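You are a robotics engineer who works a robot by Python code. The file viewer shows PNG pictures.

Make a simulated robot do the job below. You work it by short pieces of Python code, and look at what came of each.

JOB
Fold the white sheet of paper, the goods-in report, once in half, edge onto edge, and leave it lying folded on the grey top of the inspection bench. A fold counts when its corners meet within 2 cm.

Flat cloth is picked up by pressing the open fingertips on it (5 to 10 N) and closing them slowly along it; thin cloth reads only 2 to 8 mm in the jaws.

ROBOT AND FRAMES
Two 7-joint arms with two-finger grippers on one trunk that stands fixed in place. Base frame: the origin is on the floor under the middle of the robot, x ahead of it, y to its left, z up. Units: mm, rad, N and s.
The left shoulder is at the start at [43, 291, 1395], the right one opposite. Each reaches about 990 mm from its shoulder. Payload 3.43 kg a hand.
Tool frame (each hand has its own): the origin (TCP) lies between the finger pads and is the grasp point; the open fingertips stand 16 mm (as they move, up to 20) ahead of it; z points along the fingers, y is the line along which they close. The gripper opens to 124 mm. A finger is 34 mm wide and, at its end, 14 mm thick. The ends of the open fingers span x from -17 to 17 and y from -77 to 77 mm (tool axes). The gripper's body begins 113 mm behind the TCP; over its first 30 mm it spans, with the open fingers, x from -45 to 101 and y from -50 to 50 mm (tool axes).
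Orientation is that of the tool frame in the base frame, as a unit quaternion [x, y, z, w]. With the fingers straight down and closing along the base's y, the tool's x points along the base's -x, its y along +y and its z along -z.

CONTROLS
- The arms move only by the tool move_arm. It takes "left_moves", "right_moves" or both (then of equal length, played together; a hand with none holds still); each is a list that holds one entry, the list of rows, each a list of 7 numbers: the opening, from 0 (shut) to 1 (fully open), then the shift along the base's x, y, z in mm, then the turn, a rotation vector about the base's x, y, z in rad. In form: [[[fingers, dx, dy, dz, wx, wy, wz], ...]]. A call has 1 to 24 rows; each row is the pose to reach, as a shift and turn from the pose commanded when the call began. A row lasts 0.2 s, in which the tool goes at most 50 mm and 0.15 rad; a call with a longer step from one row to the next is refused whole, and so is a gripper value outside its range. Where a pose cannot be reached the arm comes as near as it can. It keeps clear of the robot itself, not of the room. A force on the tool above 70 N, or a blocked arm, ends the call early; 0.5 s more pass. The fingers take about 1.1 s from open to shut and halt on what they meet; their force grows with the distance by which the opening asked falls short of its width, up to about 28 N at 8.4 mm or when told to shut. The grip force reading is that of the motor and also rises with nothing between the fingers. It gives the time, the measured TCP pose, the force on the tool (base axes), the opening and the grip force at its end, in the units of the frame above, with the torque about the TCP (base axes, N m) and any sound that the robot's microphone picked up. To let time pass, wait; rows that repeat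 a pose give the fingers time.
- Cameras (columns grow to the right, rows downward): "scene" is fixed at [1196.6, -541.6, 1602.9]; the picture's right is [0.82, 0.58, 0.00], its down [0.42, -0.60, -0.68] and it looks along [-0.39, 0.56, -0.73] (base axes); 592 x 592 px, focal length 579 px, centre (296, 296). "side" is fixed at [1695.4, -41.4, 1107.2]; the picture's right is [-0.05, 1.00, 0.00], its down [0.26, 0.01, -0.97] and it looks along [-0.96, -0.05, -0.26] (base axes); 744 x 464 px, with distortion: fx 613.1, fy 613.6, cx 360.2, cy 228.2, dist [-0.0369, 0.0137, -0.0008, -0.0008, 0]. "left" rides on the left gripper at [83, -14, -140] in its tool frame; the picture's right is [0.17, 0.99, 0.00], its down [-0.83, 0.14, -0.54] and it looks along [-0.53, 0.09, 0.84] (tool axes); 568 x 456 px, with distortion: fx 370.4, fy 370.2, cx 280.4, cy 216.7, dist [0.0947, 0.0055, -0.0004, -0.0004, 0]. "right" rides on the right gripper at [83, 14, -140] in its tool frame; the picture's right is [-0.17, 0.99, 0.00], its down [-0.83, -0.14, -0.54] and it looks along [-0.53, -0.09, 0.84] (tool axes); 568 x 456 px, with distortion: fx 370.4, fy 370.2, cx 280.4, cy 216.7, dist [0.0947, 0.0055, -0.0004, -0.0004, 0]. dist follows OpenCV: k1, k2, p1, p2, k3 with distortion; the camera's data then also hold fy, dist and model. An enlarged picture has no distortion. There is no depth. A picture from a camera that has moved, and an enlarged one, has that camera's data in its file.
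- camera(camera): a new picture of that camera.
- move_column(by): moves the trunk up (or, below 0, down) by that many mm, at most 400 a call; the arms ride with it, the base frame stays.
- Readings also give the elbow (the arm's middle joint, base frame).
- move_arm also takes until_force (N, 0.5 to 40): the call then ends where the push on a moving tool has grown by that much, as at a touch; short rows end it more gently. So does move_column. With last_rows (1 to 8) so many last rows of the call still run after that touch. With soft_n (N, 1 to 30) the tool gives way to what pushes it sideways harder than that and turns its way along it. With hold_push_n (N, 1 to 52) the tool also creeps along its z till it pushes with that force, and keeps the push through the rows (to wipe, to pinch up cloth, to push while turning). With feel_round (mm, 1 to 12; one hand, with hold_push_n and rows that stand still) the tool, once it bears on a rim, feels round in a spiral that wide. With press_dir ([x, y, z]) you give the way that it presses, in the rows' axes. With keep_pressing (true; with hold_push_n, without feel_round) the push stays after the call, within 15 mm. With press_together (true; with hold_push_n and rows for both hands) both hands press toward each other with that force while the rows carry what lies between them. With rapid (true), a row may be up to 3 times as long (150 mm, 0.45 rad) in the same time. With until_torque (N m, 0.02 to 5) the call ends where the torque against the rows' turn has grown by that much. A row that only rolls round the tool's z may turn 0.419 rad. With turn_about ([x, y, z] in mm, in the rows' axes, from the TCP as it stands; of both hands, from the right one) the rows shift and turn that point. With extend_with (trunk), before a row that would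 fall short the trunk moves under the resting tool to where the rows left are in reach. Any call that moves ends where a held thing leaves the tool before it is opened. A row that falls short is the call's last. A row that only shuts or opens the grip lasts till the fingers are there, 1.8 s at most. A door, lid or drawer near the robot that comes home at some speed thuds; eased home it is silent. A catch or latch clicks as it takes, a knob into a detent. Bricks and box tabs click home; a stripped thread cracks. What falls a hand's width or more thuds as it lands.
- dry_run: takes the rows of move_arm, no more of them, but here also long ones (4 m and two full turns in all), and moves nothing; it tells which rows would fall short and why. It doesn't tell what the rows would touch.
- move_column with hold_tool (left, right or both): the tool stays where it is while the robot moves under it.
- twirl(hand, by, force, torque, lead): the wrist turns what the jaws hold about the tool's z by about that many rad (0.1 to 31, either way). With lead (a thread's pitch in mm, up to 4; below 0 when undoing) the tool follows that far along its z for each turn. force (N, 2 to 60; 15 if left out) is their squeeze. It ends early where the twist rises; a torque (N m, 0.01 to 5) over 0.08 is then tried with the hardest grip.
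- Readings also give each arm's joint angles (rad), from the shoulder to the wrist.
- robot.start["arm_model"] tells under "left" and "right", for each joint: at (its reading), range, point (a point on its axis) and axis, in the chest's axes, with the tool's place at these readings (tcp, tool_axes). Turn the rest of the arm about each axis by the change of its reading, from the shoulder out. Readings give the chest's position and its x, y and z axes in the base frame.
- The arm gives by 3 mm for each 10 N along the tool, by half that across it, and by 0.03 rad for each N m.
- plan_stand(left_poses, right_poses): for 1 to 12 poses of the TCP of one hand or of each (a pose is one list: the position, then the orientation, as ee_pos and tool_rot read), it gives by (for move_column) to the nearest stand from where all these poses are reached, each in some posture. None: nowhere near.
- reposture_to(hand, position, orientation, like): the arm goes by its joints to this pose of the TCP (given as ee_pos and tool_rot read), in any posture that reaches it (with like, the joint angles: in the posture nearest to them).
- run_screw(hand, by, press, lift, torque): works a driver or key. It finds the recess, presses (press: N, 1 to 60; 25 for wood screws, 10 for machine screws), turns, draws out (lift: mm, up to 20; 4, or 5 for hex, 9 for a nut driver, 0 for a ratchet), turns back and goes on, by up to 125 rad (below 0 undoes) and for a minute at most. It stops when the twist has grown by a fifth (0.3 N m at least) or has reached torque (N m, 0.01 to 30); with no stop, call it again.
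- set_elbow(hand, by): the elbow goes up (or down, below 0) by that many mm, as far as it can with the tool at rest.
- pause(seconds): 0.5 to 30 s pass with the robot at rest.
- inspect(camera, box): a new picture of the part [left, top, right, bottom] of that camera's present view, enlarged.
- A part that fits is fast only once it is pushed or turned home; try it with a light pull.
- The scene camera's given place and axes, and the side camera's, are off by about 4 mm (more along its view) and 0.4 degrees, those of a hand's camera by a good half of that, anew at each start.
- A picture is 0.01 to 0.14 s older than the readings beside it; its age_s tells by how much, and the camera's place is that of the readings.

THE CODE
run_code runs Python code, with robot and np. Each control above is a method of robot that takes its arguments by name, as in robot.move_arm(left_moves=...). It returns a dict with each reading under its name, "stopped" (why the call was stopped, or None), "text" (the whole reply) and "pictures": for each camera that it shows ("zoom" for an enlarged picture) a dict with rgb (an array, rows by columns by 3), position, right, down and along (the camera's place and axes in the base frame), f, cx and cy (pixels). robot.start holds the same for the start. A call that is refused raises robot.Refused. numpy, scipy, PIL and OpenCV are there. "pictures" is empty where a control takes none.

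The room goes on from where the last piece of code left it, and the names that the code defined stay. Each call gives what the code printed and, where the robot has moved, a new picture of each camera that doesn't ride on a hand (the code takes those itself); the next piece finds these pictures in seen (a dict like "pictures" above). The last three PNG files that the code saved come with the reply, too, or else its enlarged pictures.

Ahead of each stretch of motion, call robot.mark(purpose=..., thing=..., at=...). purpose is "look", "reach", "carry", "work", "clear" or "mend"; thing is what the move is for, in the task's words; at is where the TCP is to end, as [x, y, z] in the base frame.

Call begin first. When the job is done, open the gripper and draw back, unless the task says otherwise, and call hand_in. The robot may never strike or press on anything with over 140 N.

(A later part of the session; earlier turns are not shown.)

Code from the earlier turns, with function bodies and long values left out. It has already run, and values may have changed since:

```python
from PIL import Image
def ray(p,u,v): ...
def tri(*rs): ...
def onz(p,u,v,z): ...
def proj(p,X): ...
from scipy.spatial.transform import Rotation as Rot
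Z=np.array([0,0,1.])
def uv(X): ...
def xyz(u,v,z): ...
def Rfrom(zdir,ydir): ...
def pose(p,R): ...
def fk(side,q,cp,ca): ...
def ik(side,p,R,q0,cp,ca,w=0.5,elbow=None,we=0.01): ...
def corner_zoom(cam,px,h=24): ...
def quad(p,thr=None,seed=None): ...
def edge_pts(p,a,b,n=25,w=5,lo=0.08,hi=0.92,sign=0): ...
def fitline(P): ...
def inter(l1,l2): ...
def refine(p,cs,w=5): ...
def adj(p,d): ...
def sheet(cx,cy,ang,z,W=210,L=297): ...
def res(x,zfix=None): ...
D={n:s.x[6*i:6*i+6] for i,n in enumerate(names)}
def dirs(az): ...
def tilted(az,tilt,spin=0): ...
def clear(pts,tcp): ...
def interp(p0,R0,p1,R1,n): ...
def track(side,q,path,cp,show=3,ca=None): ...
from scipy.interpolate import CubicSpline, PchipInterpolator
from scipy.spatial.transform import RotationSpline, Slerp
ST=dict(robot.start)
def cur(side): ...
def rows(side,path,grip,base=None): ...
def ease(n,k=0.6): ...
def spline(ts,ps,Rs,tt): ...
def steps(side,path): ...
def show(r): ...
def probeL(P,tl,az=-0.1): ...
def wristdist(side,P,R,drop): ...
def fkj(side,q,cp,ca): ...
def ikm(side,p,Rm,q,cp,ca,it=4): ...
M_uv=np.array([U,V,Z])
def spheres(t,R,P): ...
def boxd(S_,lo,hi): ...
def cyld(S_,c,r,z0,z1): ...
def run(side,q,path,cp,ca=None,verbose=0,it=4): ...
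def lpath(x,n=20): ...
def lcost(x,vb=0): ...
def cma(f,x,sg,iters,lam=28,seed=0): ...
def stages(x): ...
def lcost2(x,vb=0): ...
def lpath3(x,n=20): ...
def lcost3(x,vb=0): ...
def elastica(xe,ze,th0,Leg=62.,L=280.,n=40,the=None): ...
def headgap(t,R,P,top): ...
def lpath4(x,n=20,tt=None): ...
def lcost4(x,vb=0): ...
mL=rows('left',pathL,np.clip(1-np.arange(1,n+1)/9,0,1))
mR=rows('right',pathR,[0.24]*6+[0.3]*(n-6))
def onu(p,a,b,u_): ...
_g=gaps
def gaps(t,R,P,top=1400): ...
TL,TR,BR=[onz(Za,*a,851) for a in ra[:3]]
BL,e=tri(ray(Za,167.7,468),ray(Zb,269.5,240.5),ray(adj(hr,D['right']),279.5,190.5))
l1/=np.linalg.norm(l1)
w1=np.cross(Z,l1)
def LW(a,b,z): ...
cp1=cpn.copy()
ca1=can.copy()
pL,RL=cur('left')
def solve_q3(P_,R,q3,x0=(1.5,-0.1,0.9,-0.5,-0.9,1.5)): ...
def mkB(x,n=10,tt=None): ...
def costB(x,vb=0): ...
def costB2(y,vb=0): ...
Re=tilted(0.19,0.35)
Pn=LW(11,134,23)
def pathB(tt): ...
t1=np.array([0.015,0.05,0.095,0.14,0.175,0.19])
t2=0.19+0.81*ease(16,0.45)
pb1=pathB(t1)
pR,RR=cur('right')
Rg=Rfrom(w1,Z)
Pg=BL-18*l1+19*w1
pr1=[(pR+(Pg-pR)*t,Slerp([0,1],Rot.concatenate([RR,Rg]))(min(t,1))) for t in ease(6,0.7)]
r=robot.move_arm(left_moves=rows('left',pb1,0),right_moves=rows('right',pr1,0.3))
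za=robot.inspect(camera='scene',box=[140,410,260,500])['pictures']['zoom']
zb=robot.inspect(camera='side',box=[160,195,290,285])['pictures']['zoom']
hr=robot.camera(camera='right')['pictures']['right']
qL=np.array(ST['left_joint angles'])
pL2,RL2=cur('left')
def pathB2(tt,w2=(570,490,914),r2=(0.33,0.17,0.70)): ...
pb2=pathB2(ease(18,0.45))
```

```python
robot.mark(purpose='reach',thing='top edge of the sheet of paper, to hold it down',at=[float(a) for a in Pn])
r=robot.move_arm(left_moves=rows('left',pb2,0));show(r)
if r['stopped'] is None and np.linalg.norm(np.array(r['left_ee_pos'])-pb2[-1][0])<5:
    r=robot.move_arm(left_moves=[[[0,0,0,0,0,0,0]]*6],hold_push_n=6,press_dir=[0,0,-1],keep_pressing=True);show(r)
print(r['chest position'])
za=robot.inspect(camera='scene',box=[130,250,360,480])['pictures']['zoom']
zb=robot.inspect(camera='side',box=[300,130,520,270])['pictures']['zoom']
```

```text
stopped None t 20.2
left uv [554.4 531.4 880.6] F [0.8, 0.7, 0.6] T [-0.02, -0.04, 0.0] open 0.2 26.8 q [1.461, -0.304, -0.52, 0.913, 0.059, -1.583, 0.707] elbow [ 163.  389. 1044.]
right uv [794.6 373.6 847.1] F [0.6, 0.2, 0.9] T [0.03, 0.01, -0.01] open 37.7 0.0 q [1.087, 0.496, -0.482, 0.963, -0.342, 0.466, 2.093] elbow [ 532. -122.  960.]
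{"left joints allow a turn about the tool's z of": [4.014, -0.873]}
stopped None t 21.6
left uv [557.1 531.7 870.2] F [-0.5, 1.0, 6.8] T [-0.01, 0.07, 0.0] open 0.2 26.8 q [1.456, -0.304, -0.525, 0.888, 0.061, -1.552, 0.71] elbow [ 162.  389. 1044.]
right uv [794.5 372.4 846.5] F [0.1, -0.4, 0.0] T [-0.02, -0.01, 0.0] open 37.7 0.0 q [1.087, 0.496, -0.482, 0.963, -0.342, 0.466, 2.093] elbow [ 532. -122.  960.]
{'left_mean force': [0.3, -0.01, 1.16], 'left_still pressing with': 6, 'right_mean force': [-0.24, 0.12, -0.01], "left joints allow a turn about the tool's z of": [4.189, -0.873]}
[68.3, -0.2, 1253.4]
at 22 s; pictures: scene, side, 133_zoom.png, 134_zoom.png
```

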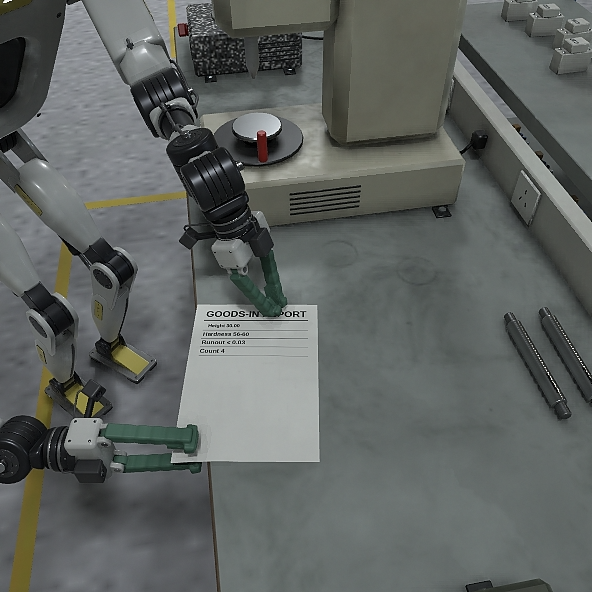

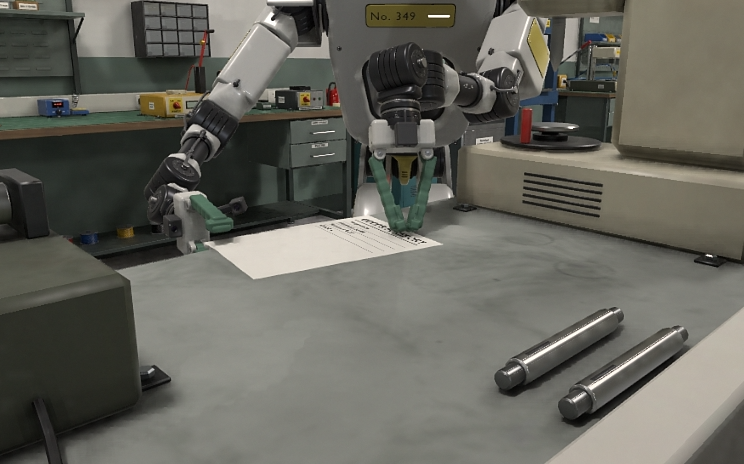

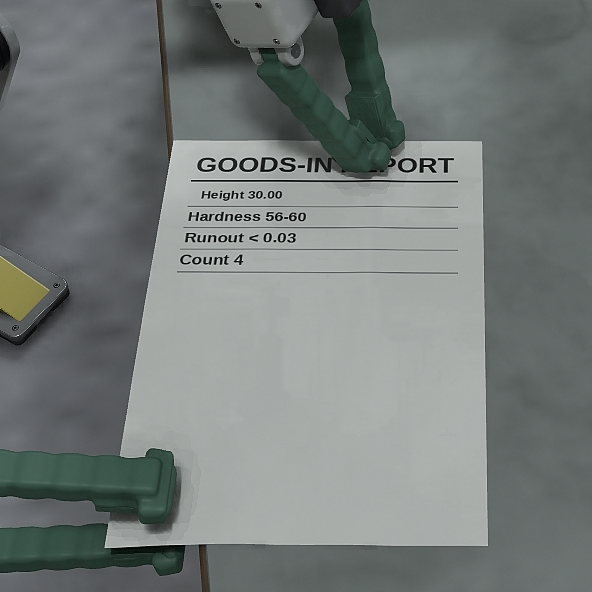

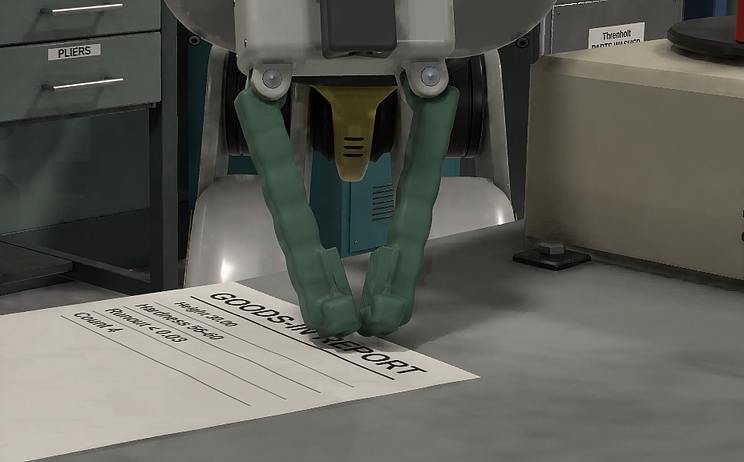

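```python
def PW(X):X=np.array(X)-TL;return np.array([X@l1,X@w1,X[2]])
pR,RR=cur('right');g0=PW(pR);print(g0,PW(BL),PW(TR),PW(BR),PW(ST['left_ee_pos']))
Lg=g0[0]
arcpts=[(Lg-0.8,8),(Lg-4,26),(Lg-11,50),(Lg-24,77),(232,102),(207,121),(178,132),(149,133),(122,123),(99,104),(82,82),(71,62),(66,50),(50,42),(33,34),(21,29)]
th=np.linspace(0,0.05,40);angs=[]
for xe,ze in arcpts:
    th,x_,z_,F=elastica(xe,ze,th,L=Lg);angs.append(np.degrees(th[-1]));print(round(xe),ze,round(angs[-1]),'rmin',round(Lg/40/np.abs(np.diff(th)).max()),np.round(F,2),'xmax',round(x_.max()),'zmax',round(z_.max()))
Rg=Rfrom(w1,Z)
def gpose(x,z,ang,pitch=0,w=None):
    return LW(x,g0[1] if w is None else w,z),Rot.from_rotvec(l1*np.radians(-pitch))*Rot.from_rotvec(-w1*np.radians(ang))*Rg
print(uv(gpose(0,0,180,15)[1].apply([0,0,1])))
full=[gpose(x_,z_,min(a,197),0 if i<10 else min(12,3*(i-9))) for i,((x_,z_),a) in enumerate(zip(arcpts,angs))]
run('right',np.array(ST['right_joint angles']),full,cp1,ca1,verbose=3,it=6)
print(robot.dry_run(right_moves=rows('right',full,0))['text'])
```

```text
[275.61  20.89  -3.5 ] [296.01   2.21  -4.13] [ -1.16 210.72   1.  ] [295.81 210.72   1.  ] [ 12.75 133.28  20.2 ]
275 8 12 rmin 228 [-0.53  0.09] xmax 275 zmax 8
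272 26 24 rmin 201 [0.29 0.3 ] xmax 272 zmax 26
265 50 34 rmin 200 [0.49 0.49] xmax 264 zmax 50
252 77 46 rmin 162 [0.35 0.55] xmax 252 zmax 77
232 102 61 rmin 122 [0.17 0.53] xmax 232 zmax 102
207 121 76 rmin 91 [0.01 0.47] xmax 207 zmax 121
178 132 93 rmin 69 [-0.11  0.38] xmax 179 zmax 132
149 133 110 rmin 55 [-0.18  0.27] xmax 166 zmax 133
122 123 130 rmin 44 [-0.21  0.13] xmax 162 zmax 123
99 104 151 rmin 36 [-0.2 -0. ] xmax 160 zmax 104
82 82 172 rmin 31 [-0.16 -0.1 ] xmax 159 zmax 82
71 62 189 rmin 28 [-0.1  -0.16] xmax 156 zmax 66
66 50 199 rmin 26 [-0.06 -0.18] xmax 154 zmax 61
50 42 205 rmin 26 [-0.04 -0.15] xmax 145 zmax 60
33 34 209 rmin 26 [-0.03 -0.11] xmax 136 zmax 60
21 29 212 rmin 26 [-0.03 -0.08] xmax 129 zmax 59
[ 0.18  0.95 -0.26]
2 [784. 374. 900.] [ 1.08  0.61 -0.61  1.2  -0.18  0.34  1.71] 0.0 [ 546. -156.  977.] [0.]
5 [727. 385. 971.] [ 1.11  0.75 -0.78  1.55 -0.02  0.08  1.14] 0.0 [ 567. -192. 1004.] [0.]
8 [644. 401. 973.] [ 1.15  0.77 -1.02  1.74  0.2  -0.11  0.22] 0.0 [ 571. -192. 1010.] [0.]
11 [593. 410. 912.] [ 1.23  0.75 -1.28  1.75  0.33 -0.23 -0.81] 0.0 [ 576. -173. 1014.] [0.]
14 [556. 417. 884.] [ 1.25  0.71 -1.34  1.79  0.3  -0.37 -0.96] 0.0 [ 573. -159. 1009.] [0.]
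15 [544. 420. 879.] [ 1.23  0.69 -1.35  1.8   0.32 -0.38 -0.99] 0.0 [ 569. -155. 1002.] [0.]
right hand would fall short: row 12, 13, 14, 15, 16 (row 12: the arm would meet the robot's body; short by 6.0 mm and 1.623 rad; another posture of the arm reaches the last pose; with extend_with the robot looks for a place from which the rows are in reach)
at 22 s; pictures: scene, side
```

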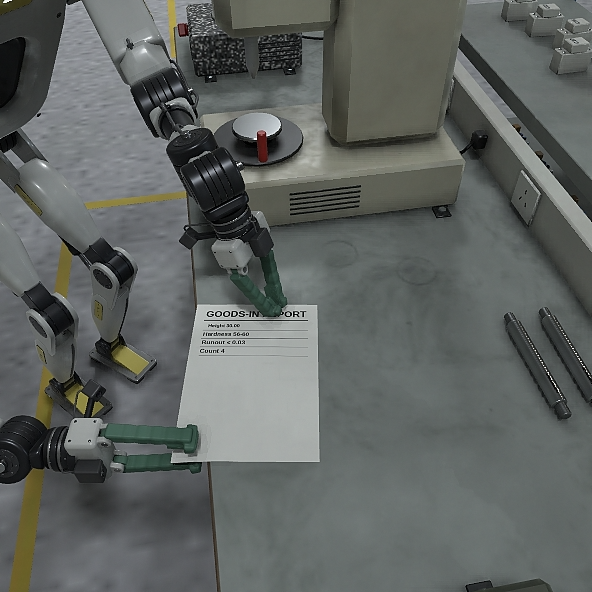

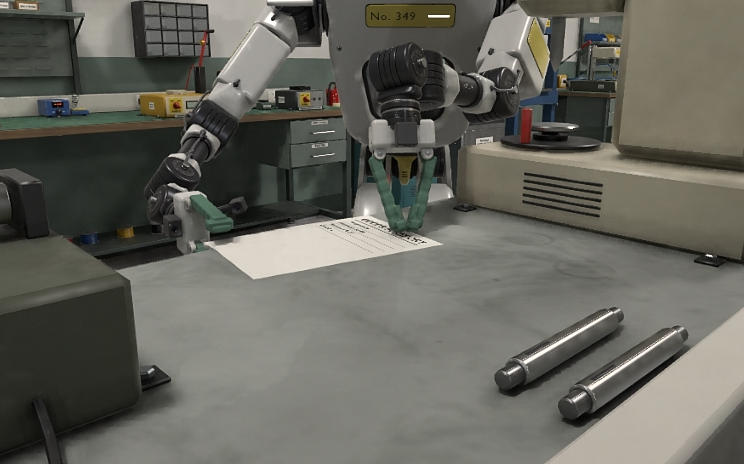

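```python
def rows(side,path,grip,base=None):
    p0,R0=base or cur(side);g=np.broadcast_to(grip,len(path));out=[];last=np.zeros(3)
    for i,(p,R) in enumerate(path):
        v=(R*R0.inv()).as_rotvec();a=np.linalg.norm(v)
        if a>1e-6:
            v2=v*(a-2*np.pi)/a
            if np.linalg.norm(v2-last)<np.linalg.norm(v-last):v=v2
        last=v;out.append([float(g[i])]+[float(a) for a in p-p0]+[float(a) for a in v])
    return [out]
t_=robot.dry_run(right_moves=rows('right',full,0))['text'];print(t_)
ak=np.array([0]+[min(a,197) for a in angs[:13]]);xk=np.array([Lg]+[p[0] for p in arcpts[:13]]);zk=np.array([g0[2]]+[p[1] for p in arcpts[:13]])
ak[1]=7;ak[2]=19;ak[3]=32
fx=PchipInterpolator(ak,xk);fz=PchipInterpolator(ak,zk)
arc1=[gpose(float(fx(a)),float(fz(a)),a) for a in 95*ease(18,0.5)];print(steps('right',arc1))
if t_.startswith('every'):
    robot.mark(purpose='work',thing='fold the sheet of paper: pinch its corner and carry it over',at=[float(a) for a in full[-1][0]])
    r=robot.move_arm(right_moves=[[[0,0,0,0,0,0,0]]]);show(r)
    r=robot.move_arm(right_moves=rows('right',arc1,0));show(r)
    za=robot.inspect(camera='scene',box=[100,230,360,490])['pictures']['zoom']
    zb=robot.inspect(camera='side',box=[190,110,470,290])['pictures']['zoom']
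```

```text
every row is in reach
(np.float64(17.538600008236727), 0.1372422572107266)
stopped None t 22.8
left uv [557.2 531.6 870.2] F [0.3, 1.8, 6.2] T [0.01, 0.06, 0.01] open 0.2 26.3 q [1.456, -0.304, -0.525, 0.888, 0.061, -1.553, 0.709] elbow [ 160.  390. 1042.]
right uv [794.7 372.6 846.2] F [-0.2, -0.4, 0.1] T [0.0, -0.02, -0.03] open 1.1 27.4 q [1.087, 0.494, -0.482, 0.962, -0.342, 0.466, 2.091] elbow [ 531. -120.  962.]
{'left_mean force': [-0.06, 0.93, 6.29], 'left_still pressing with': 6, 'right_mean force': [-0.11, 0.04, 0.04], "right joints allow a turn about the tool's z of": [4.887, -6.283]}
stopped None t 27.1
left uv [557.3 531.6 870.2] F [0.3, 1.1, 5.1] T [0.0, 0.05, -0.02] open 0.2 26.2 q [1.457, -0.304, -0.525, 0.89, 0.061, -1.555, 0.709] elbow [ 164.  388. 1042.]
right uv [695.1 391.2 984.4] F [0.0, 0.1, 0.1] T [0.0, 0.05, 0.0] open 1.1 28.2 q [1.114, 0.763, -0.829, 1.649, 0.03, -0.003, 0.827] elbow [ 566. -194. 1006.]
{'left_still pressing with': 6, "right joints allow a turn about the tool's z of": [2.793, -4.189]}
at 27 s; pictures: scene, side, 141_zoom.png, 142_zoom.png
```

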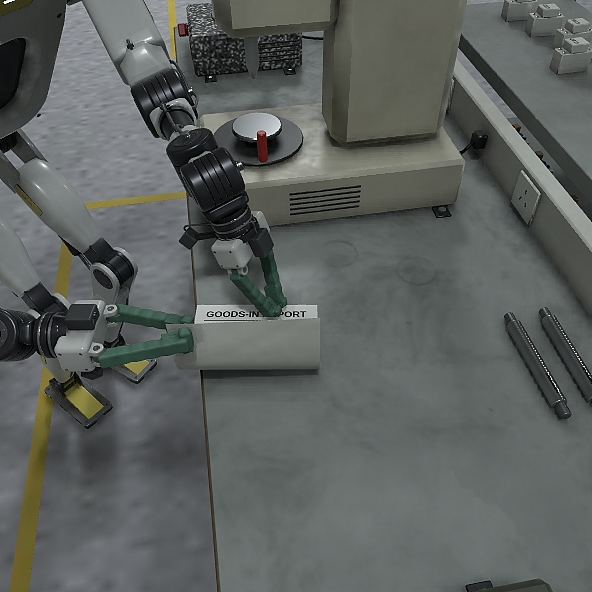

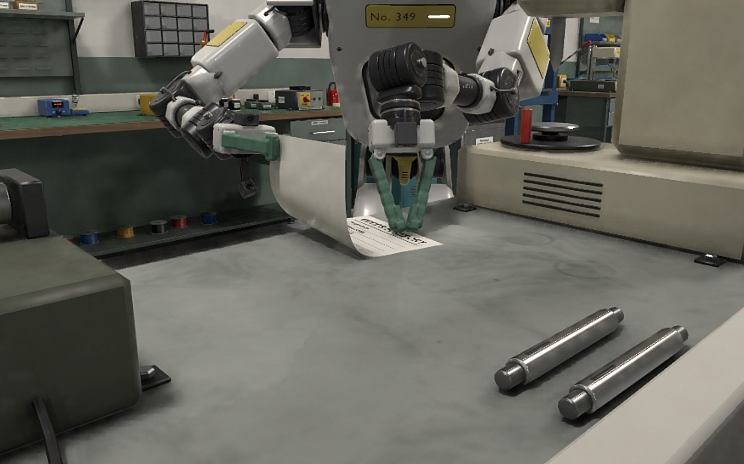

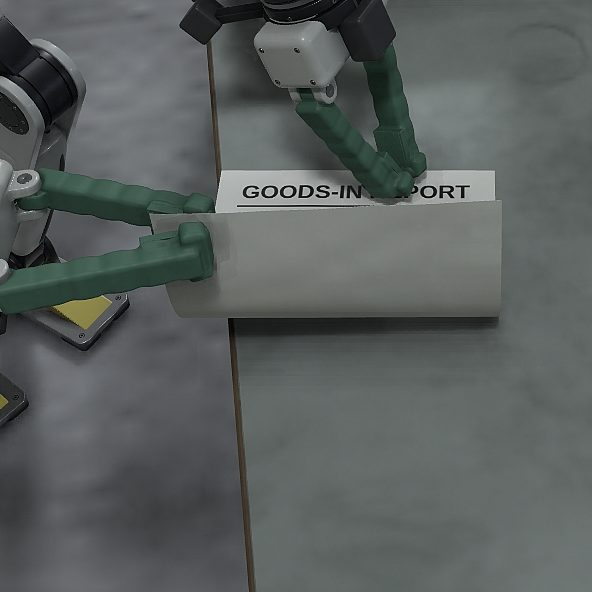

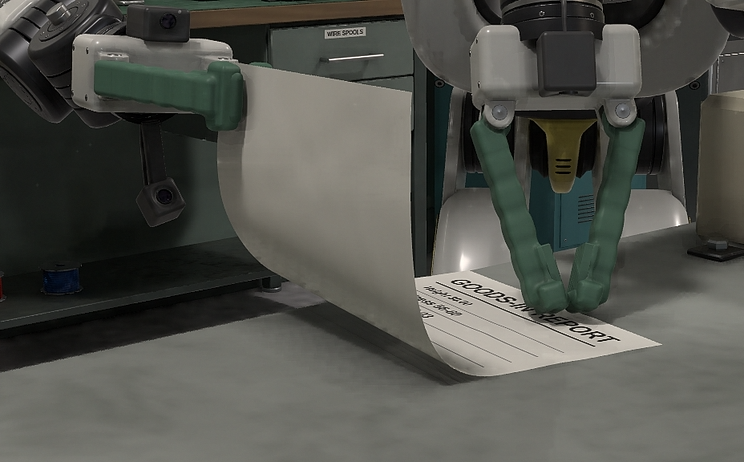

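```python
Za=adj(za,D['scene']);Zb=adj(zb,D['side'])
X,e=tri(ray(Za,501,201),ray(Zb,411,92));print('far corner',PW(X),e,'grip',PW(ST['right_ee_pos']))
aa=95+(197-95)*ease(19,0.5)
arc2=[gpose(float(fx(a)),float(fz(a)),a,pitch=max(0,(a-165)/32*7)) for a in aa];print(steps('right',arc2),PW(arc2[-1][0]))
robot.mark(purpose='work',thing='fold the sheet of paper: carry its edge over to the opposite edge',at=[float(a) for a in arc2[-1][0]])
r=robot.move_arm(right_moves=rows('right',arc2,0));show(r)
za=robot.inspect(camera='scene',box=[150,220,350,400])['pictures']['zoom']
zb=robot.inspect(camera='side',box=[260,150,470,280])['pictures']['zoom']
hr=robot.camera(camera='right')['pictures']['right'];hl=robot.camera(camera='left')['pictures']['left']
Image.fromarray(za['rgb']).save('za.png');Image.fromarray(zb['rgb']).save('zb.png');Image.fromarray(np.hstack([hl['rgb'],hr['rgb']])).save('hands.png')
```

```text
far corner [165.11 210.01 156.37] [np.float64(0.31478620478216746), np.float64(0.3147862047822599)] grip [174.43  20.88 134.4 ]
(np.float64(11.158929546112349), 0.14033175691467598) [66.   20.89 50.  ]
stopped None t 31.7
left uv [557.1 531.6 870.2] F [0.7, -1.0, 5.1] T [-0.01, 0.02, -0.03] open 0.2 26.8 q [1.454, -0.304, -0.527, 0.892, 0.063, -1.553, 0.709] elbow [ 163.  389. 1040.]
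right uv [590.1 412.2 898.4] F [0.3, -0.3, 0.4] T [0.05, 0.03, -0.01] open 1.1 27.7 q [1.204, 0.73, -1.274, 1.733, 0.326, -0.229, -0.97] elbow [ 574. -172. 1004.]
{'left_still pressing with': 6, "right joints allow a turn about the tool's z of": [4.712, -2.269]}
at 32 s; pictures: scene, side, za.png, zb.png, hands.png
```

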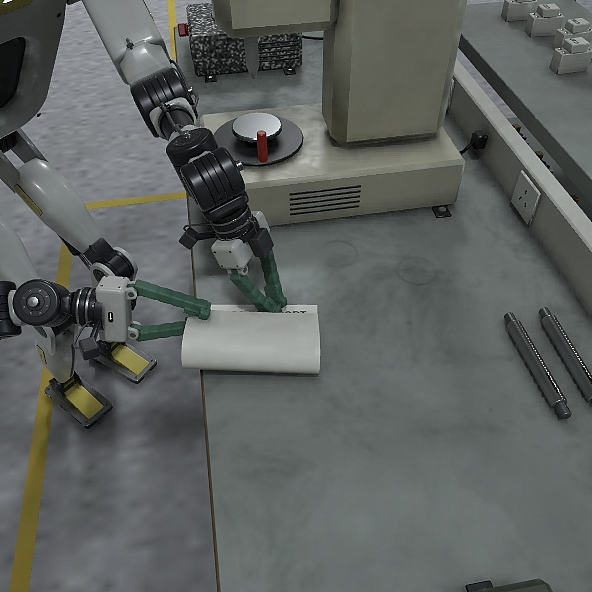

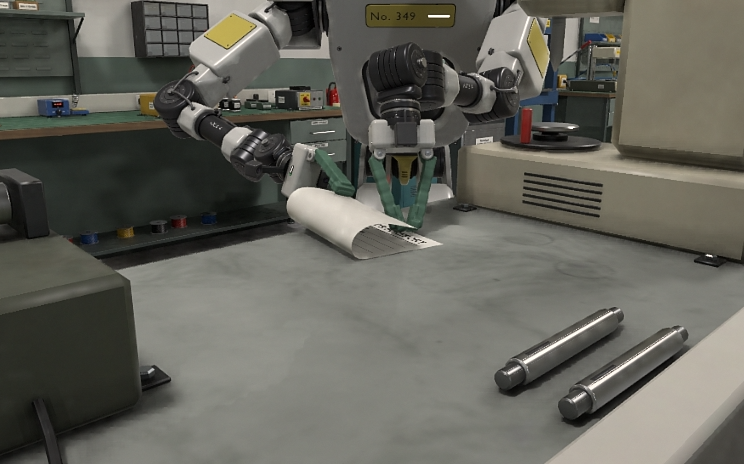

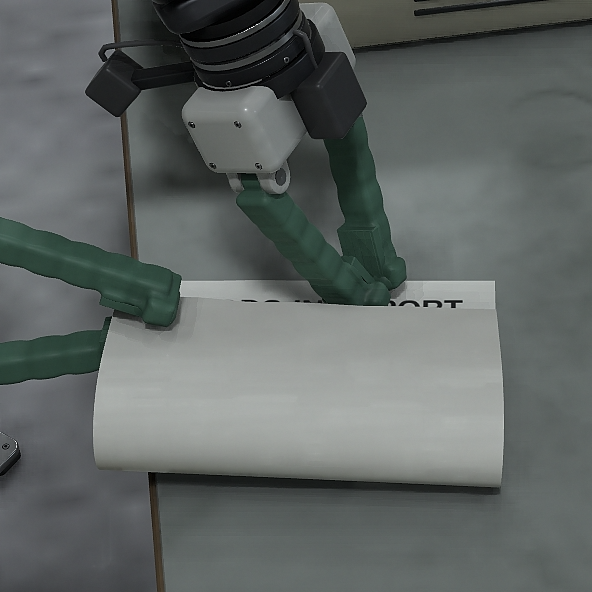

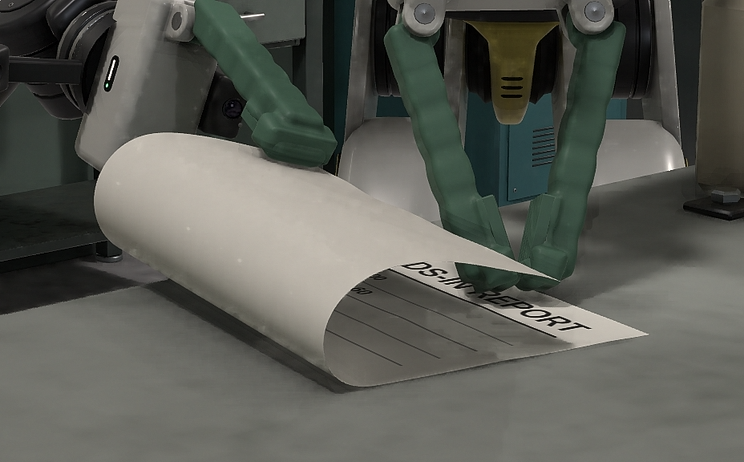

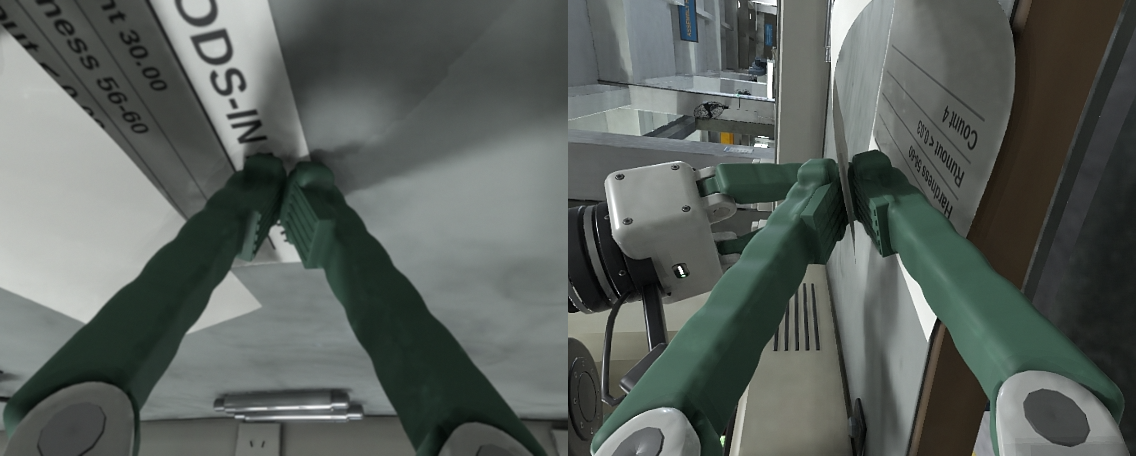

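```python
Za=adj(za,D['scene']);Zb=adj(zb,D['side']);Hl=adj(hl,D['left']);Hr=adj(hr,D['right'])
X,e=tri(ray(Za,496,308.5),ray(Zb,559,282),ray(Hl,262,306));print('flap far corner',PW(X),np.round(e,1))
X,e=tri(ray(Za,494.5,281),ray(Zb,650,334.5),ray(Hl,302,262));print('TR',PW(X),np.round(e,1))
print('TL',PW(onz(Hr,355,357,851)),PW(onz(Hr,923-568,357,851)))
print('grip',PW(ST['right_ee_pos']))
pR,RR=cur('right');print('near corner expected',PW(pR+RR.apply([-20.4,0,-18.7])),proj(Hr,pR+RR.apply([-20.4,0,-18.7])))
print(np.array([PW(a) for a in [pR+RR.apply(v) for v in([1,0,0],[0,1,0],[0,0,1])]])-PW(pR))
```

```text
flap far corner [ 46.94 210.3   29.83] [0.2 0.4 0.6]
TR [ 11.86 212.22   5.2 ] [ 6.5  9.2 12.3]
TL [-13.08   2.44   1.  ] [-13.08   2.44   1.  ]
grip [67.35 21.99 48.4 ]
near corner expected [47.75  2.8  44.72] [289.59 265.68]
[[ 0.96  0.03  0.29]
 [ 0.29 -0.11 -0.95]
 [ 0.    0.99 -0.12]]
at 32 s; pictures: none, as the robot has not moved
```

```python
pL,RL=cur('left');pR,RR=cur('right');a0=PW(pL);b0=PW(pR)
n=11
lz=[8,22,36,46,50,50,49,47,45,43,42];ll=[-0.5,-1.5,-2,-2,-1,1,3,5,7,8,8]
pathL=[(LW(a0[0]+ll[i],a0[1],a0[2]+lz[i]),Re) for i in range(n)]
tr=np.r_[0,0,ease(9,0.7)]
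pathR=[gpose(b0[0]+(19.5-b0[0])*t,b0[2]+(29-b0[2])*(1-(1-t)**1.4),197,pitch=7+5*t,w=b0[1]+(23-b0[1])*t) for t in tr]
run('left',np.array(ST['left_joint angles']),pathL,cp1,ca1,verbose=4)
mL=rows('left',pathL,0);mR=rows('right',pathR,0);t_=robot.dry_run(left_moves=mL,right_moves=mR)['text'];print(t_)
if t_.startswith('every'):
    robot.mark(purpose='work',thing='fold the sheet of paper: lay edge onto edge',at=[float(a) for a in pathR[-1][0]])
    r=robot.move_arm(left_moves=mL,right_moves=mR);show(r)
    za=robot.inspect(camera='scene',box=[160,230,340,390])['pictures']['zoom']
    zb=robot.inspect(camera='side',box=[280,160,470,275])['pictures']['zoom']
    hr=robot.camera(camera='right')['pictures']['right'];hl=robot.camera(camera='left')['pictures']['left']
    Image.fromarray(za['rgb']).save('za.png');Image.fromarray(zb['rgb']).save('zb.png');Image.fromarray(np.hstack([hl['rgb'],hr['rgb']])).save('hands.png')
```

```text
Traceback (most recent call last):
  File "code51", line 8, in <module>
    run('left',np.array(ST['left_joint angles']),pathL,cp1,ca1,verbose=4)
    ~~~^^^^^^^^^^^^^^^^^^^^^^^^^^^^^^^^^^^^^^^^^^^^^^^^^^^^^^^^^^^^^^^^^^
  File "code21", line 43, in run
    q,e,t,Rm,P=ikm(side,p,R.as_matrix(),q,cp,ca,it);g=gaps(t,Rm,P) if side=='left' else np.zeros(1)
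                                                      ~~~~^^^^^^^^
  File "code34", line 9, in gaps
    return np.r_[g,(boxd(S_,[-400,415,850],[f_[0]+5,720,t_[2]+5])-r_).min(),(boxd(S_[:-1],[-500,400,700],[1500,1000,850])-r_[:-1]).min()]
                                                        ~~~~~^~
TypeError: can only concatenate str (not "int") to str
at 32 s; pictures: none, as the robot has not moved
```

```python
def gaps(t,R,P,top=1400):
    g=_g(t,R,P,top);c,r_=spheres(t,R,P);S_=c@M_uv.T
    return np.r_[g,(boxd(S_[:-1],[-500,400,700],[1500,1000,850])-r_[:-1]).min()]
run('left',np.array(ST['left_joint angles']),pathL,cp1,ca1,verbose=4)
mL=rows('left',pathL,0);mR=rows('right',pathR,0);txt=robot.dry_run(left_moves=mL,right_moves=mR)['text'];print(txt)
def look(ba=[160,230,340,390],bb=[280,160,470,275]):
    global za,zb,hr,hl,Za,Zb,Hl,Hr
    za=robot.inspect(camera='scene',box=ba)['pictures']['zoom']
    zb=robot.inspect(camera='side',box=bb)['pictures']['zoom']
    hr=robot.camera(camera='right')['pictures']['right'];hl=robot.camera(camera='left')['pictures']['left']
    Za=adj(za,D['scene']);Zb=adj(zb,D['side']);Hl=hl;Hr=hr
    Image.fromarray(za['rgb']).save('za.png');Image.fromarray(zb['rgb']).save('zb.png');Image.fromarray(np.hstack([hl['rgb'],hr['rgb']])).save('hands.png')
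if txt.startswith('every'):
    robot.mark(purpose='work',thing='fold the sheet of paper: lay edge onto edge',at=[float(a) for a in pathR[-1][0]])
    r=robot.move_arm(left_moves=mL,right_moves=mR);show(r);look()
```

```text
3 [555. 532. 916.] [ 1.5  -0.31 -0.5   0.94  0.06 -1.65  0.7 ] 0.0 [ 169.  394. 1059.] [86. 81. 87. 43. 40. 87.]
7 [562. 531. 917.] [ 1.53 -0.33 -0.5   0.89  0.06 -1.63  0.7 ] 0.0 [ 175.  391. 1067.] [82. 85. 90. 50. 48. 88.]
10 [565. 530. 912.] [ 1.53 -0.33 -0.5   0.87  0.06 -1.62  0.7 ] 0.0 [ 176.  390. 1068.] [83. 86. 91. 52. 50. 83.]
every row is in reach
stopped None t 36.0
left uv [564.  531.3 908.9] F [-0.3, -0.7, 0.1] T [0.05, 0.0, -0.04] open 0.2 26.7 q [1.522, -0.33, -0.499, 0.874, 0.068, -1.616, 0.7] elbow [ 178.  392. 1069.]
right uv [542.7 422.1 879.2] F [0.3, 0.2, 0.5] T [0.01, 0.06, -0.02] open 1.1 28.2 q [1.21, 0.681, -1.316, 1.792, 0.302, -0.374, -0.997] elbow [ 565. -154. 1000.]
{"left joints allow a turn about the tool's z of": [2.094, -0.349], "right joints allow a turn about the tool's z of": [4.712, -2.443]}
at 37 s; pictures: scene, side, za.png, zb.png, hands.png
```

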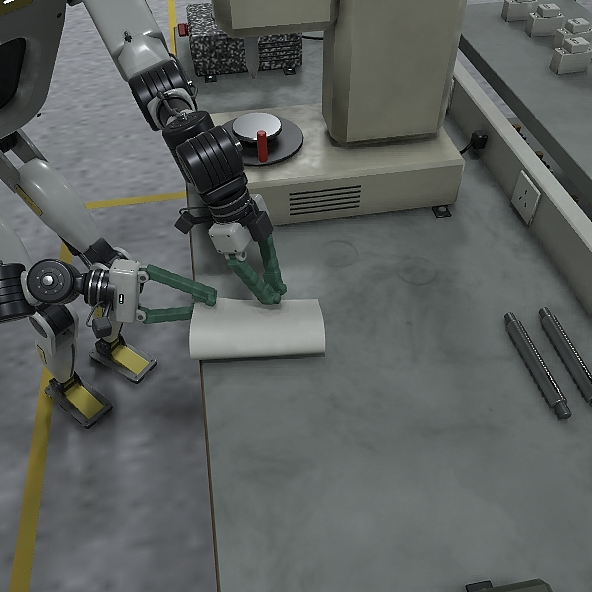

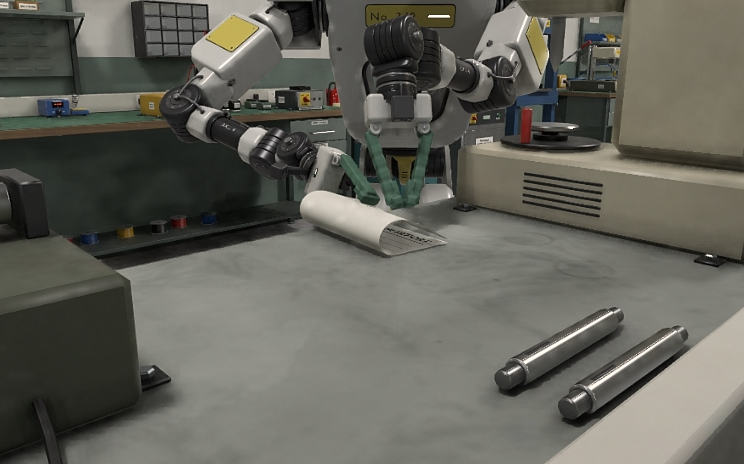

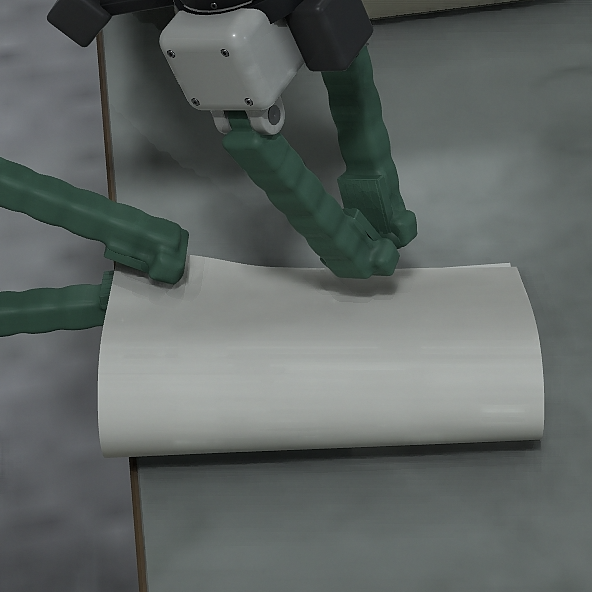

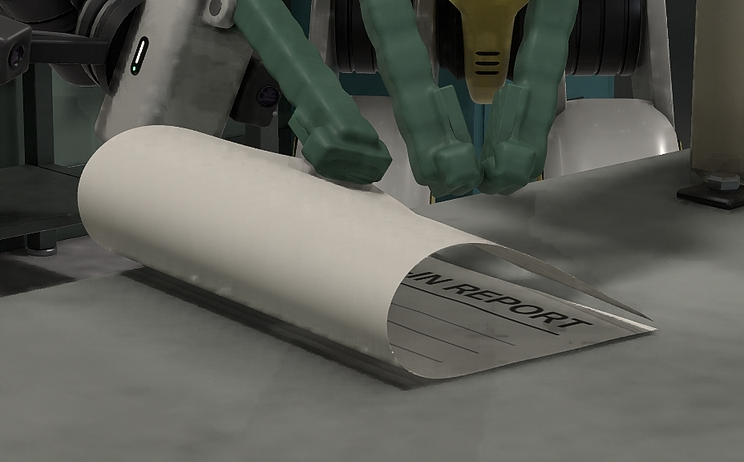

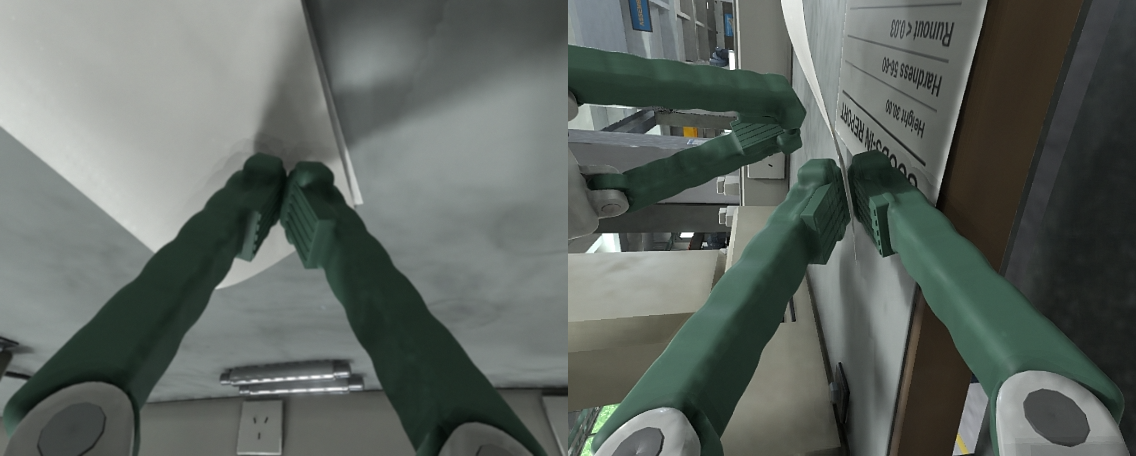

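```python
X,e=tri(ray(Za,517,267),ray(Zb,654,321));print('flap far corner',PW(X),np.round(e,1))
X,e=tri(ray(Za,510,263.5),ray(Zb,658,329));print('TR',PW(X),np.round(e,1),PW(onz(Hl,363,204,851)))
print('bottom top edge (left cam)',PW(onz(Hl,304,0,851)),PW(onz(Hl,333,100,851)))
print('bottom near edge (right cam)',PW(onz(Hr,420,0,851)),PW(onz(Hr,396,100,851)),PW(onz(Hr,371,198,851)))
print('bench edge (right cam)',uv(onz(Hr,915-568,300,850)),uv(onz(Hr,890-568,450,850)))
pR,RR=cur('right');print('near corner expected',PW(pR+RR.apply([-20.4,0,-18.7])),PW(pR))
z3=robot.inspect(camera='left',box=[250,0,420,230])['pictures']['zoom']
z4=robot.inspect(camera='scene',box=[285,280,335,330])['pictures']['zoom']
z5=robot.inspect(camera='scene',box=[175,275,235,335])['pictures']['zoom']
```

```text
flap far corner [ -6.43 211.07   5.21] [0.8 0.8]
TR [-12.33 207.25   0.66] [0.2 0.2] [-13.55 207.42   1.  ]
bottom top edge (left cam) [ 0.04 77.64  1.  ] [ -5.19 124.51   1.  ]
bottom near edge (right cam) [101.25   4.49   1.  ] [74.27  0.72  1.  ] [38.86 -2.36  1.  ]
bench edge (right cam) [507.27 399.67 850.  ] [415.16 399.58 850.  ]
near corner expected [-0.47  3.29 27.28] [18.96 22.91 29.2 ]
at 37 s; pictures: 157_zoom.png, 158_zoom.png, 159_zoom.png
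```

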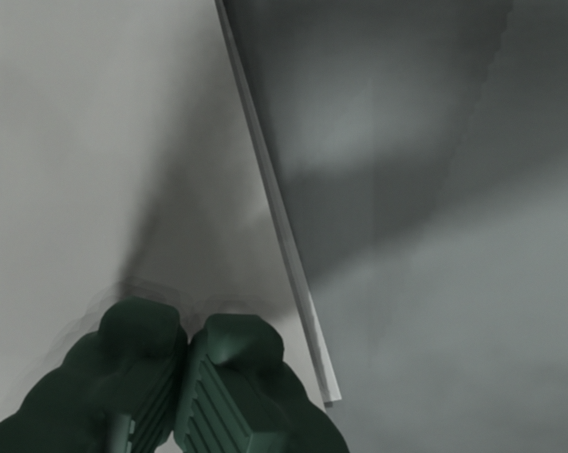

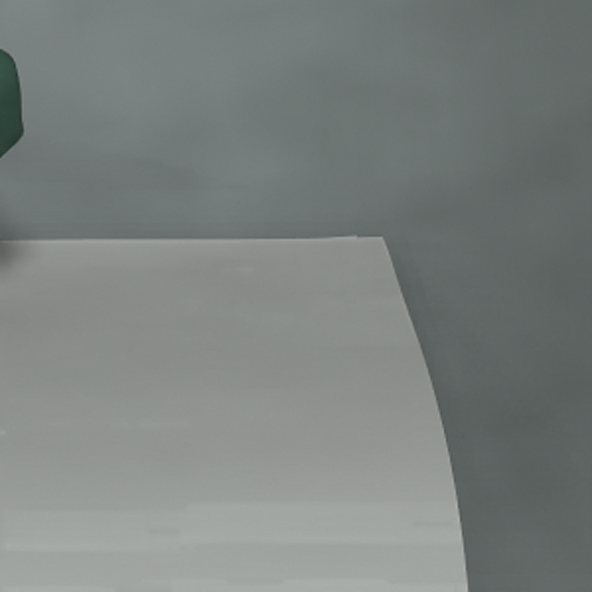

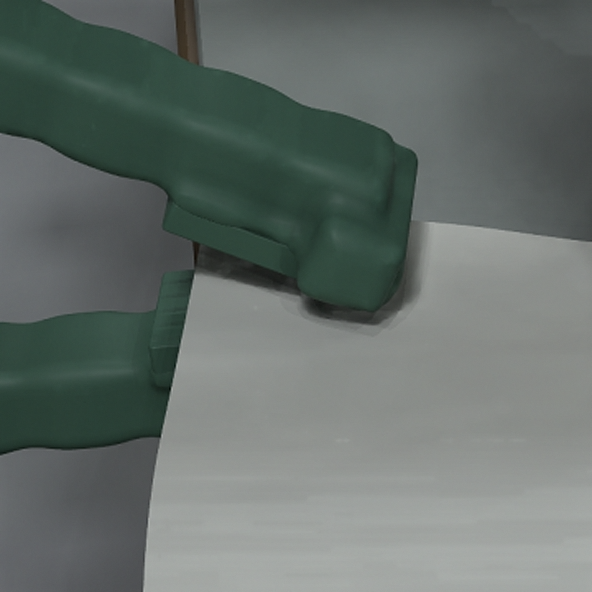

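```python
pL,RL=cur('left');pR,RR=cur('right');a0=PW(pL)
n=8;e_=ease(n,0.7);tr=np.r_[0,0,0,ease(5,0.7)]
pathL=[(LW(a0[0]+(21.5-a0[0])*t*t,a0[1]-3*t,a0[2]+(25.5-a0[2])*t),Re) for t in e_]
pathR=[(pR+(6*l1-2*w1)*t,Rot.from_rotvec(Z*np.radians(3)*t)*RR) for t in tr]
print(a0)
robot.mark(purpose='work',thing='pin the folded sheet of paper at its matched edges',at=[float(a) for a in LW(21.5,a0[1]-3,21)])
r=robot.move_arm(left_moves=rows('left',pathL,0),right_moves=rows('right',pathR,0));show(r)
r=robot.move_arm(left_moves=[[[0,0,0,0,0,0,0]]*5],hold_push_n=7,press_dir=[0,0,-1],keep_pressing=True);show(r);look()
```

```text
[ 19.55 134.21  58.9 ]
stopped None t 39.1
left uv [564.8 527.8 875.3] F [-0.3, 0.3, -0.6] T [-0.03, 0.01, -0.01] open 0.2 26.6 q [1.496, -0.333, -0.517, 0.822, 0.075, -1.546, 0.71] elbow [ 176.  385. 1057.]
right uv [548.9 418.5 878.8] F [-0.1, -0.4, 0.5] T [0.02, 0.01, -0.01] open 1.1 28.1 q [1.23, 0.712, -1.314, 1.778, 0.241, -0.305, -0.958] elbow [ 574. -159. 1006.]
{"left joints allow a turn about the tool's z of": [2.269, -0.349], "right joints allow a turn about the tool's z of": [4.712, -2.269]}
stopped None t 40.5
left uv [565.7 526.1 870.3] F [-1.0, 0.6, 6.6] T [-0.06, 0.07, -0.04] open 0.2 26.7 q [1.492, -0.335, -0.518, 0.808, 0.075, -1.527, 0.71] elbow [ 172.  384. 1059.]
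right uv [548.4 418.3 878.8] F [0.1, -0.3, 0.2] T [0.04, 0.0, 0.0] open 1.1 27.8 q [1.23, 0.712, -1.314, 1.777, 0.239, -0.307, -0.958] elbow [ 574. -159. 1006.]
{'left_mean force': [-0.49, 0.18, 4.02], 'left_still pressing with': 7, 'right_mean force': [0.19, 0.21, -0.18], "left joints allow a turn about the tool's z of": [2.443, -0.349]}
at 41 s; pictures: scene, side, za.png, zb.png, hands.png
```

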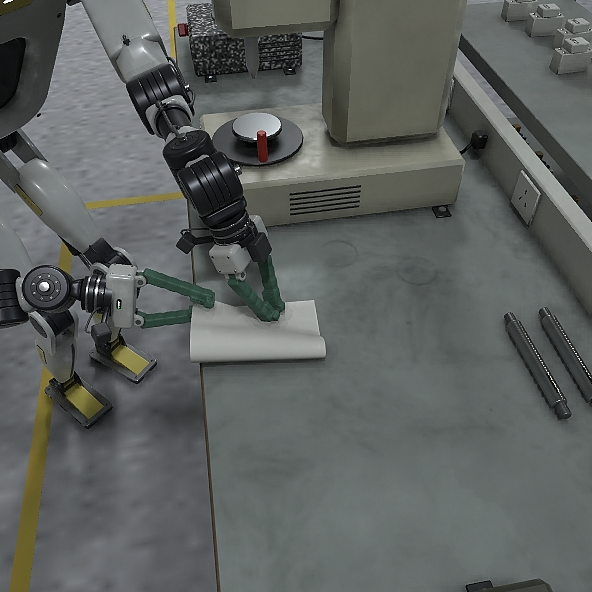

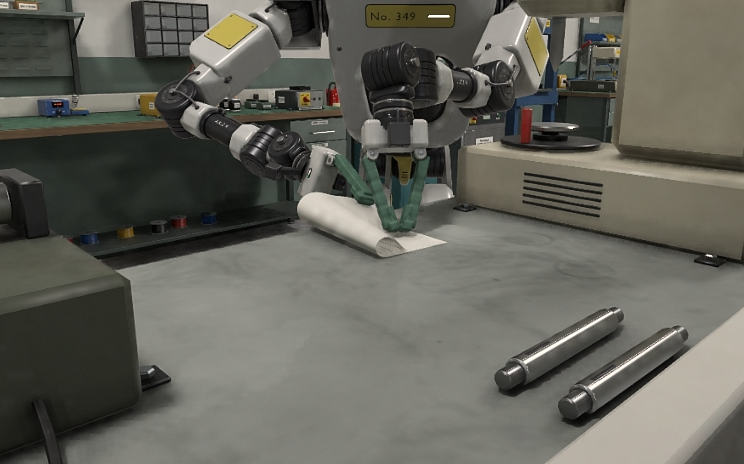

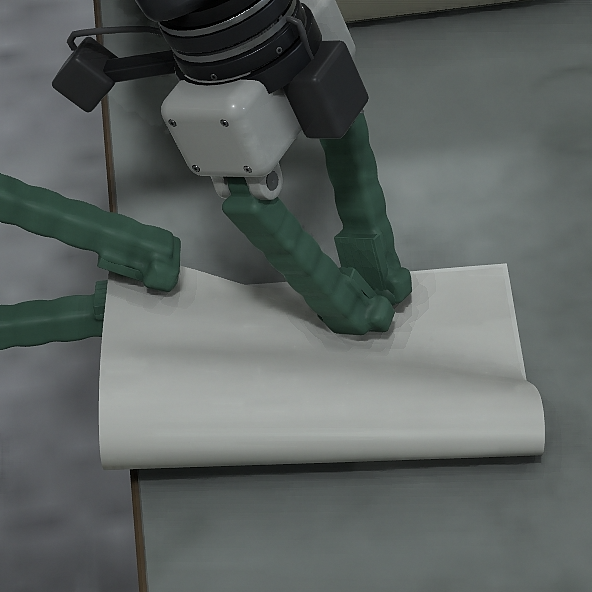

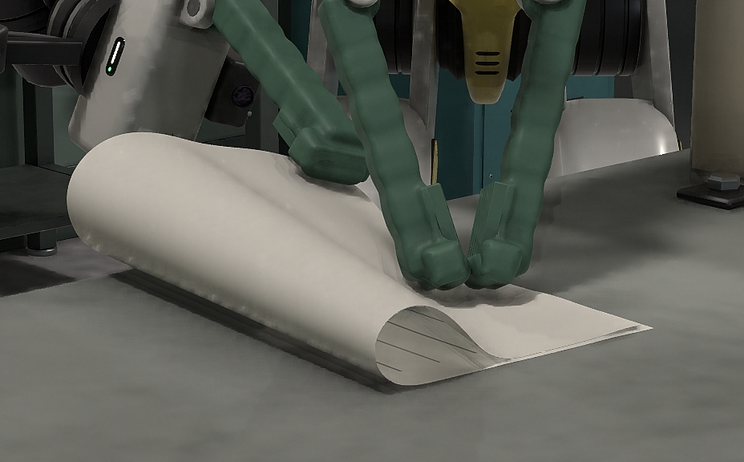

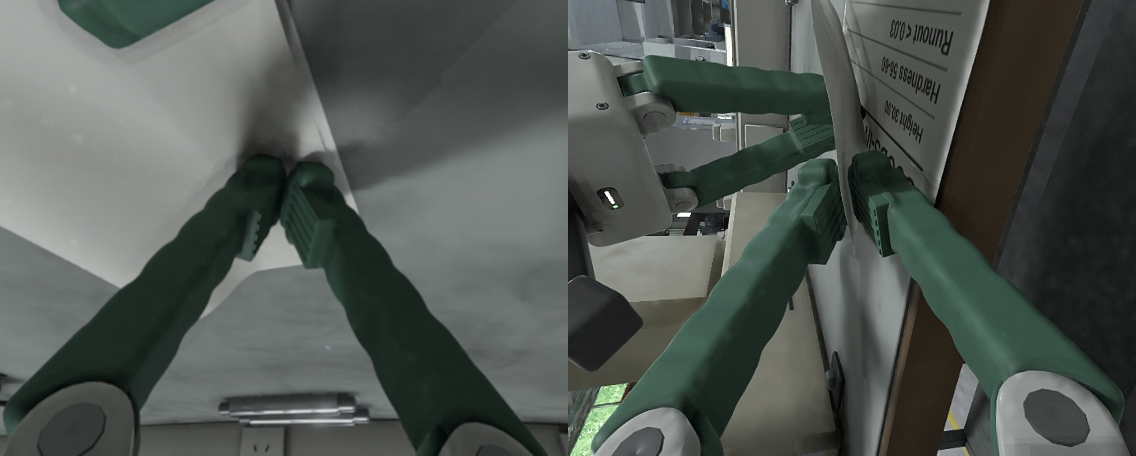

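```python
X,e=tri(ray(Za,507.5,263.5),ray(Zb,653,328));print('TR',PW(X),np.round(e,1));TRn=X.copy()
print('bottom near edge',PW(onz(Hr,421,0,851)),PW(onz(Hr,372,200,851)))
print('top edge',PW(onz(Hl,293,30,851)),PW(onz(Hl,330,130,851)),PW(onz(Hl,350,190,851)))
print('far edge',PW(onz(Zb,653,328,851)),PW(onz(Zb,490,367,851)))
def frame(TRp,ang):
    global l2,w2,O2
    Rz=Rot.from_rotvec(Z*np.radians(ang));l2=Rz.apply(l1);w2=Rz.apply(w1);O2=TRp-210*w2;O2[2]=850
def F2(a,b,z):return O2+a*l2+b*w2+z*Z
def P2(X):X=np.array(X)-O2;return np.array([X@l2,X@w2,X[2]])
frame(TRn,6.0);print('TL',PW(O2),uv(O2),uv(F2(148,0,0)))
def Rcre(tl):return Rfrom(w2*np.sin(tl)-Z*np.cos(tl),-(w2*np.cos(tl)+Z*np.sin(tl)))
Rc=Rcre(0.62);print(Rc.apply([1,0,0])@l2)
pR,RR=cur('right');b0=P2(pR);print(b0)
def between(Ra,Rb,t):return Rot.from_rotvec((Rb*Ra.inv()).as_rotvec()*t)*Ra
way=spline([0,0.27,0.62,1],[pR+2*Z,F2(b0[0]+6,b0[1]-50,34),F2(95,-22,88),F2(120,100,82)],[RR,RR,between(RR,Rc,0.55),Rc],ease(16,0.6))
pathR=[(pR+1*Z,RR),(pR+2*Z,RR),(pR+2*Z,RR)]+way
for p,R in pathR:print(np.round(P2(p)),end=' ')
print(steps('right',pathR))
dab=[(F2(142,b,21),Rc) for b in(105,190,25)]
run('right',np.array(ST['right_joint angles']),pathR+dab,cp1,ca1,verbose=4,it=6)
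print(robot.dry_run(right_moves=rows('right',pathR+dab,0))['text'])
```

```text
TR [-11.45 205.77   1.06] [0.2 0.2]
bottom near edge [106.11   7.36   1.  ] [43.3  -3.79  1.  ]
top edge [ 3.87 66.31  1.  ] [ -2.07 107.74   1.  ] [ -6.2  145.32   1.  ]
far edge [-11.22 205.85   1.  ] [ 70.9  214.86   1.  ]
TL [10.5  -3.08  0.  ] [529.56 398.12 850.  ] [677.06 385.95 850.  ]
1.0
[17.08 21.62 28.8 ]
[17. 22. 30.] [17. 22. 31.] [17. 22. 31.] [16. 16. 30.] [16.  9. 29.] [15.  1. 28.] [ 15. -10.  28.] [ 19. -22.  30.] [ 28. -33.  38.] [ 47. -38.  53.] [ 70. -37.  71.] [ 91. -26.  86.] [105.  -6.  93.] [113.  18.  94.] [117.  42.  92.] [118.  62.  89.] [119.  78.  86.] [120.  90.  84.] [120. 100.  82.] (np.float64(29.148122473164275), 0.12241309067186411)
3 [547. 413. 880.] [ 1.22  0.73 -1.31  1.79  0.25 -0.31 -0.96] 0.0 [ 572. -167. 1008.] [0.]
7 [546. 375. 880.] [ 1.18  0.81 -1.32  1.88  0.28 -0.3  -0.98] 0.0 [ 574. -202. 1016.] [0.]
11 [618. 365. 936.] [ 1.57  0.89 -1.22  1.9  -0.53 -0.44 -0.29] 0.0 [ 629. -179. 1114.] [0.]
15 [653. 450. 939.] [ 1.83  0.56 -1.25  1.41 -0.97 -0.3  -0.11] 0.0 [ 626.  -35. 1157.] [0.]
19 [680. 491. 871.] [ 1.84  0.35 -1.33  0.97 -0.92 -0.17 -0.27] 0.0 [ 594.   36. 1149.] [0.]
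21 [673. 411. 871.] [ 1.65  0.52 -1.48  2.14  1.47 -2.01 -3.  ] 326.1 [ 604.  -39. 1088.] [0.]
every row is in reach
at 41 s; pictures: scene, side
```

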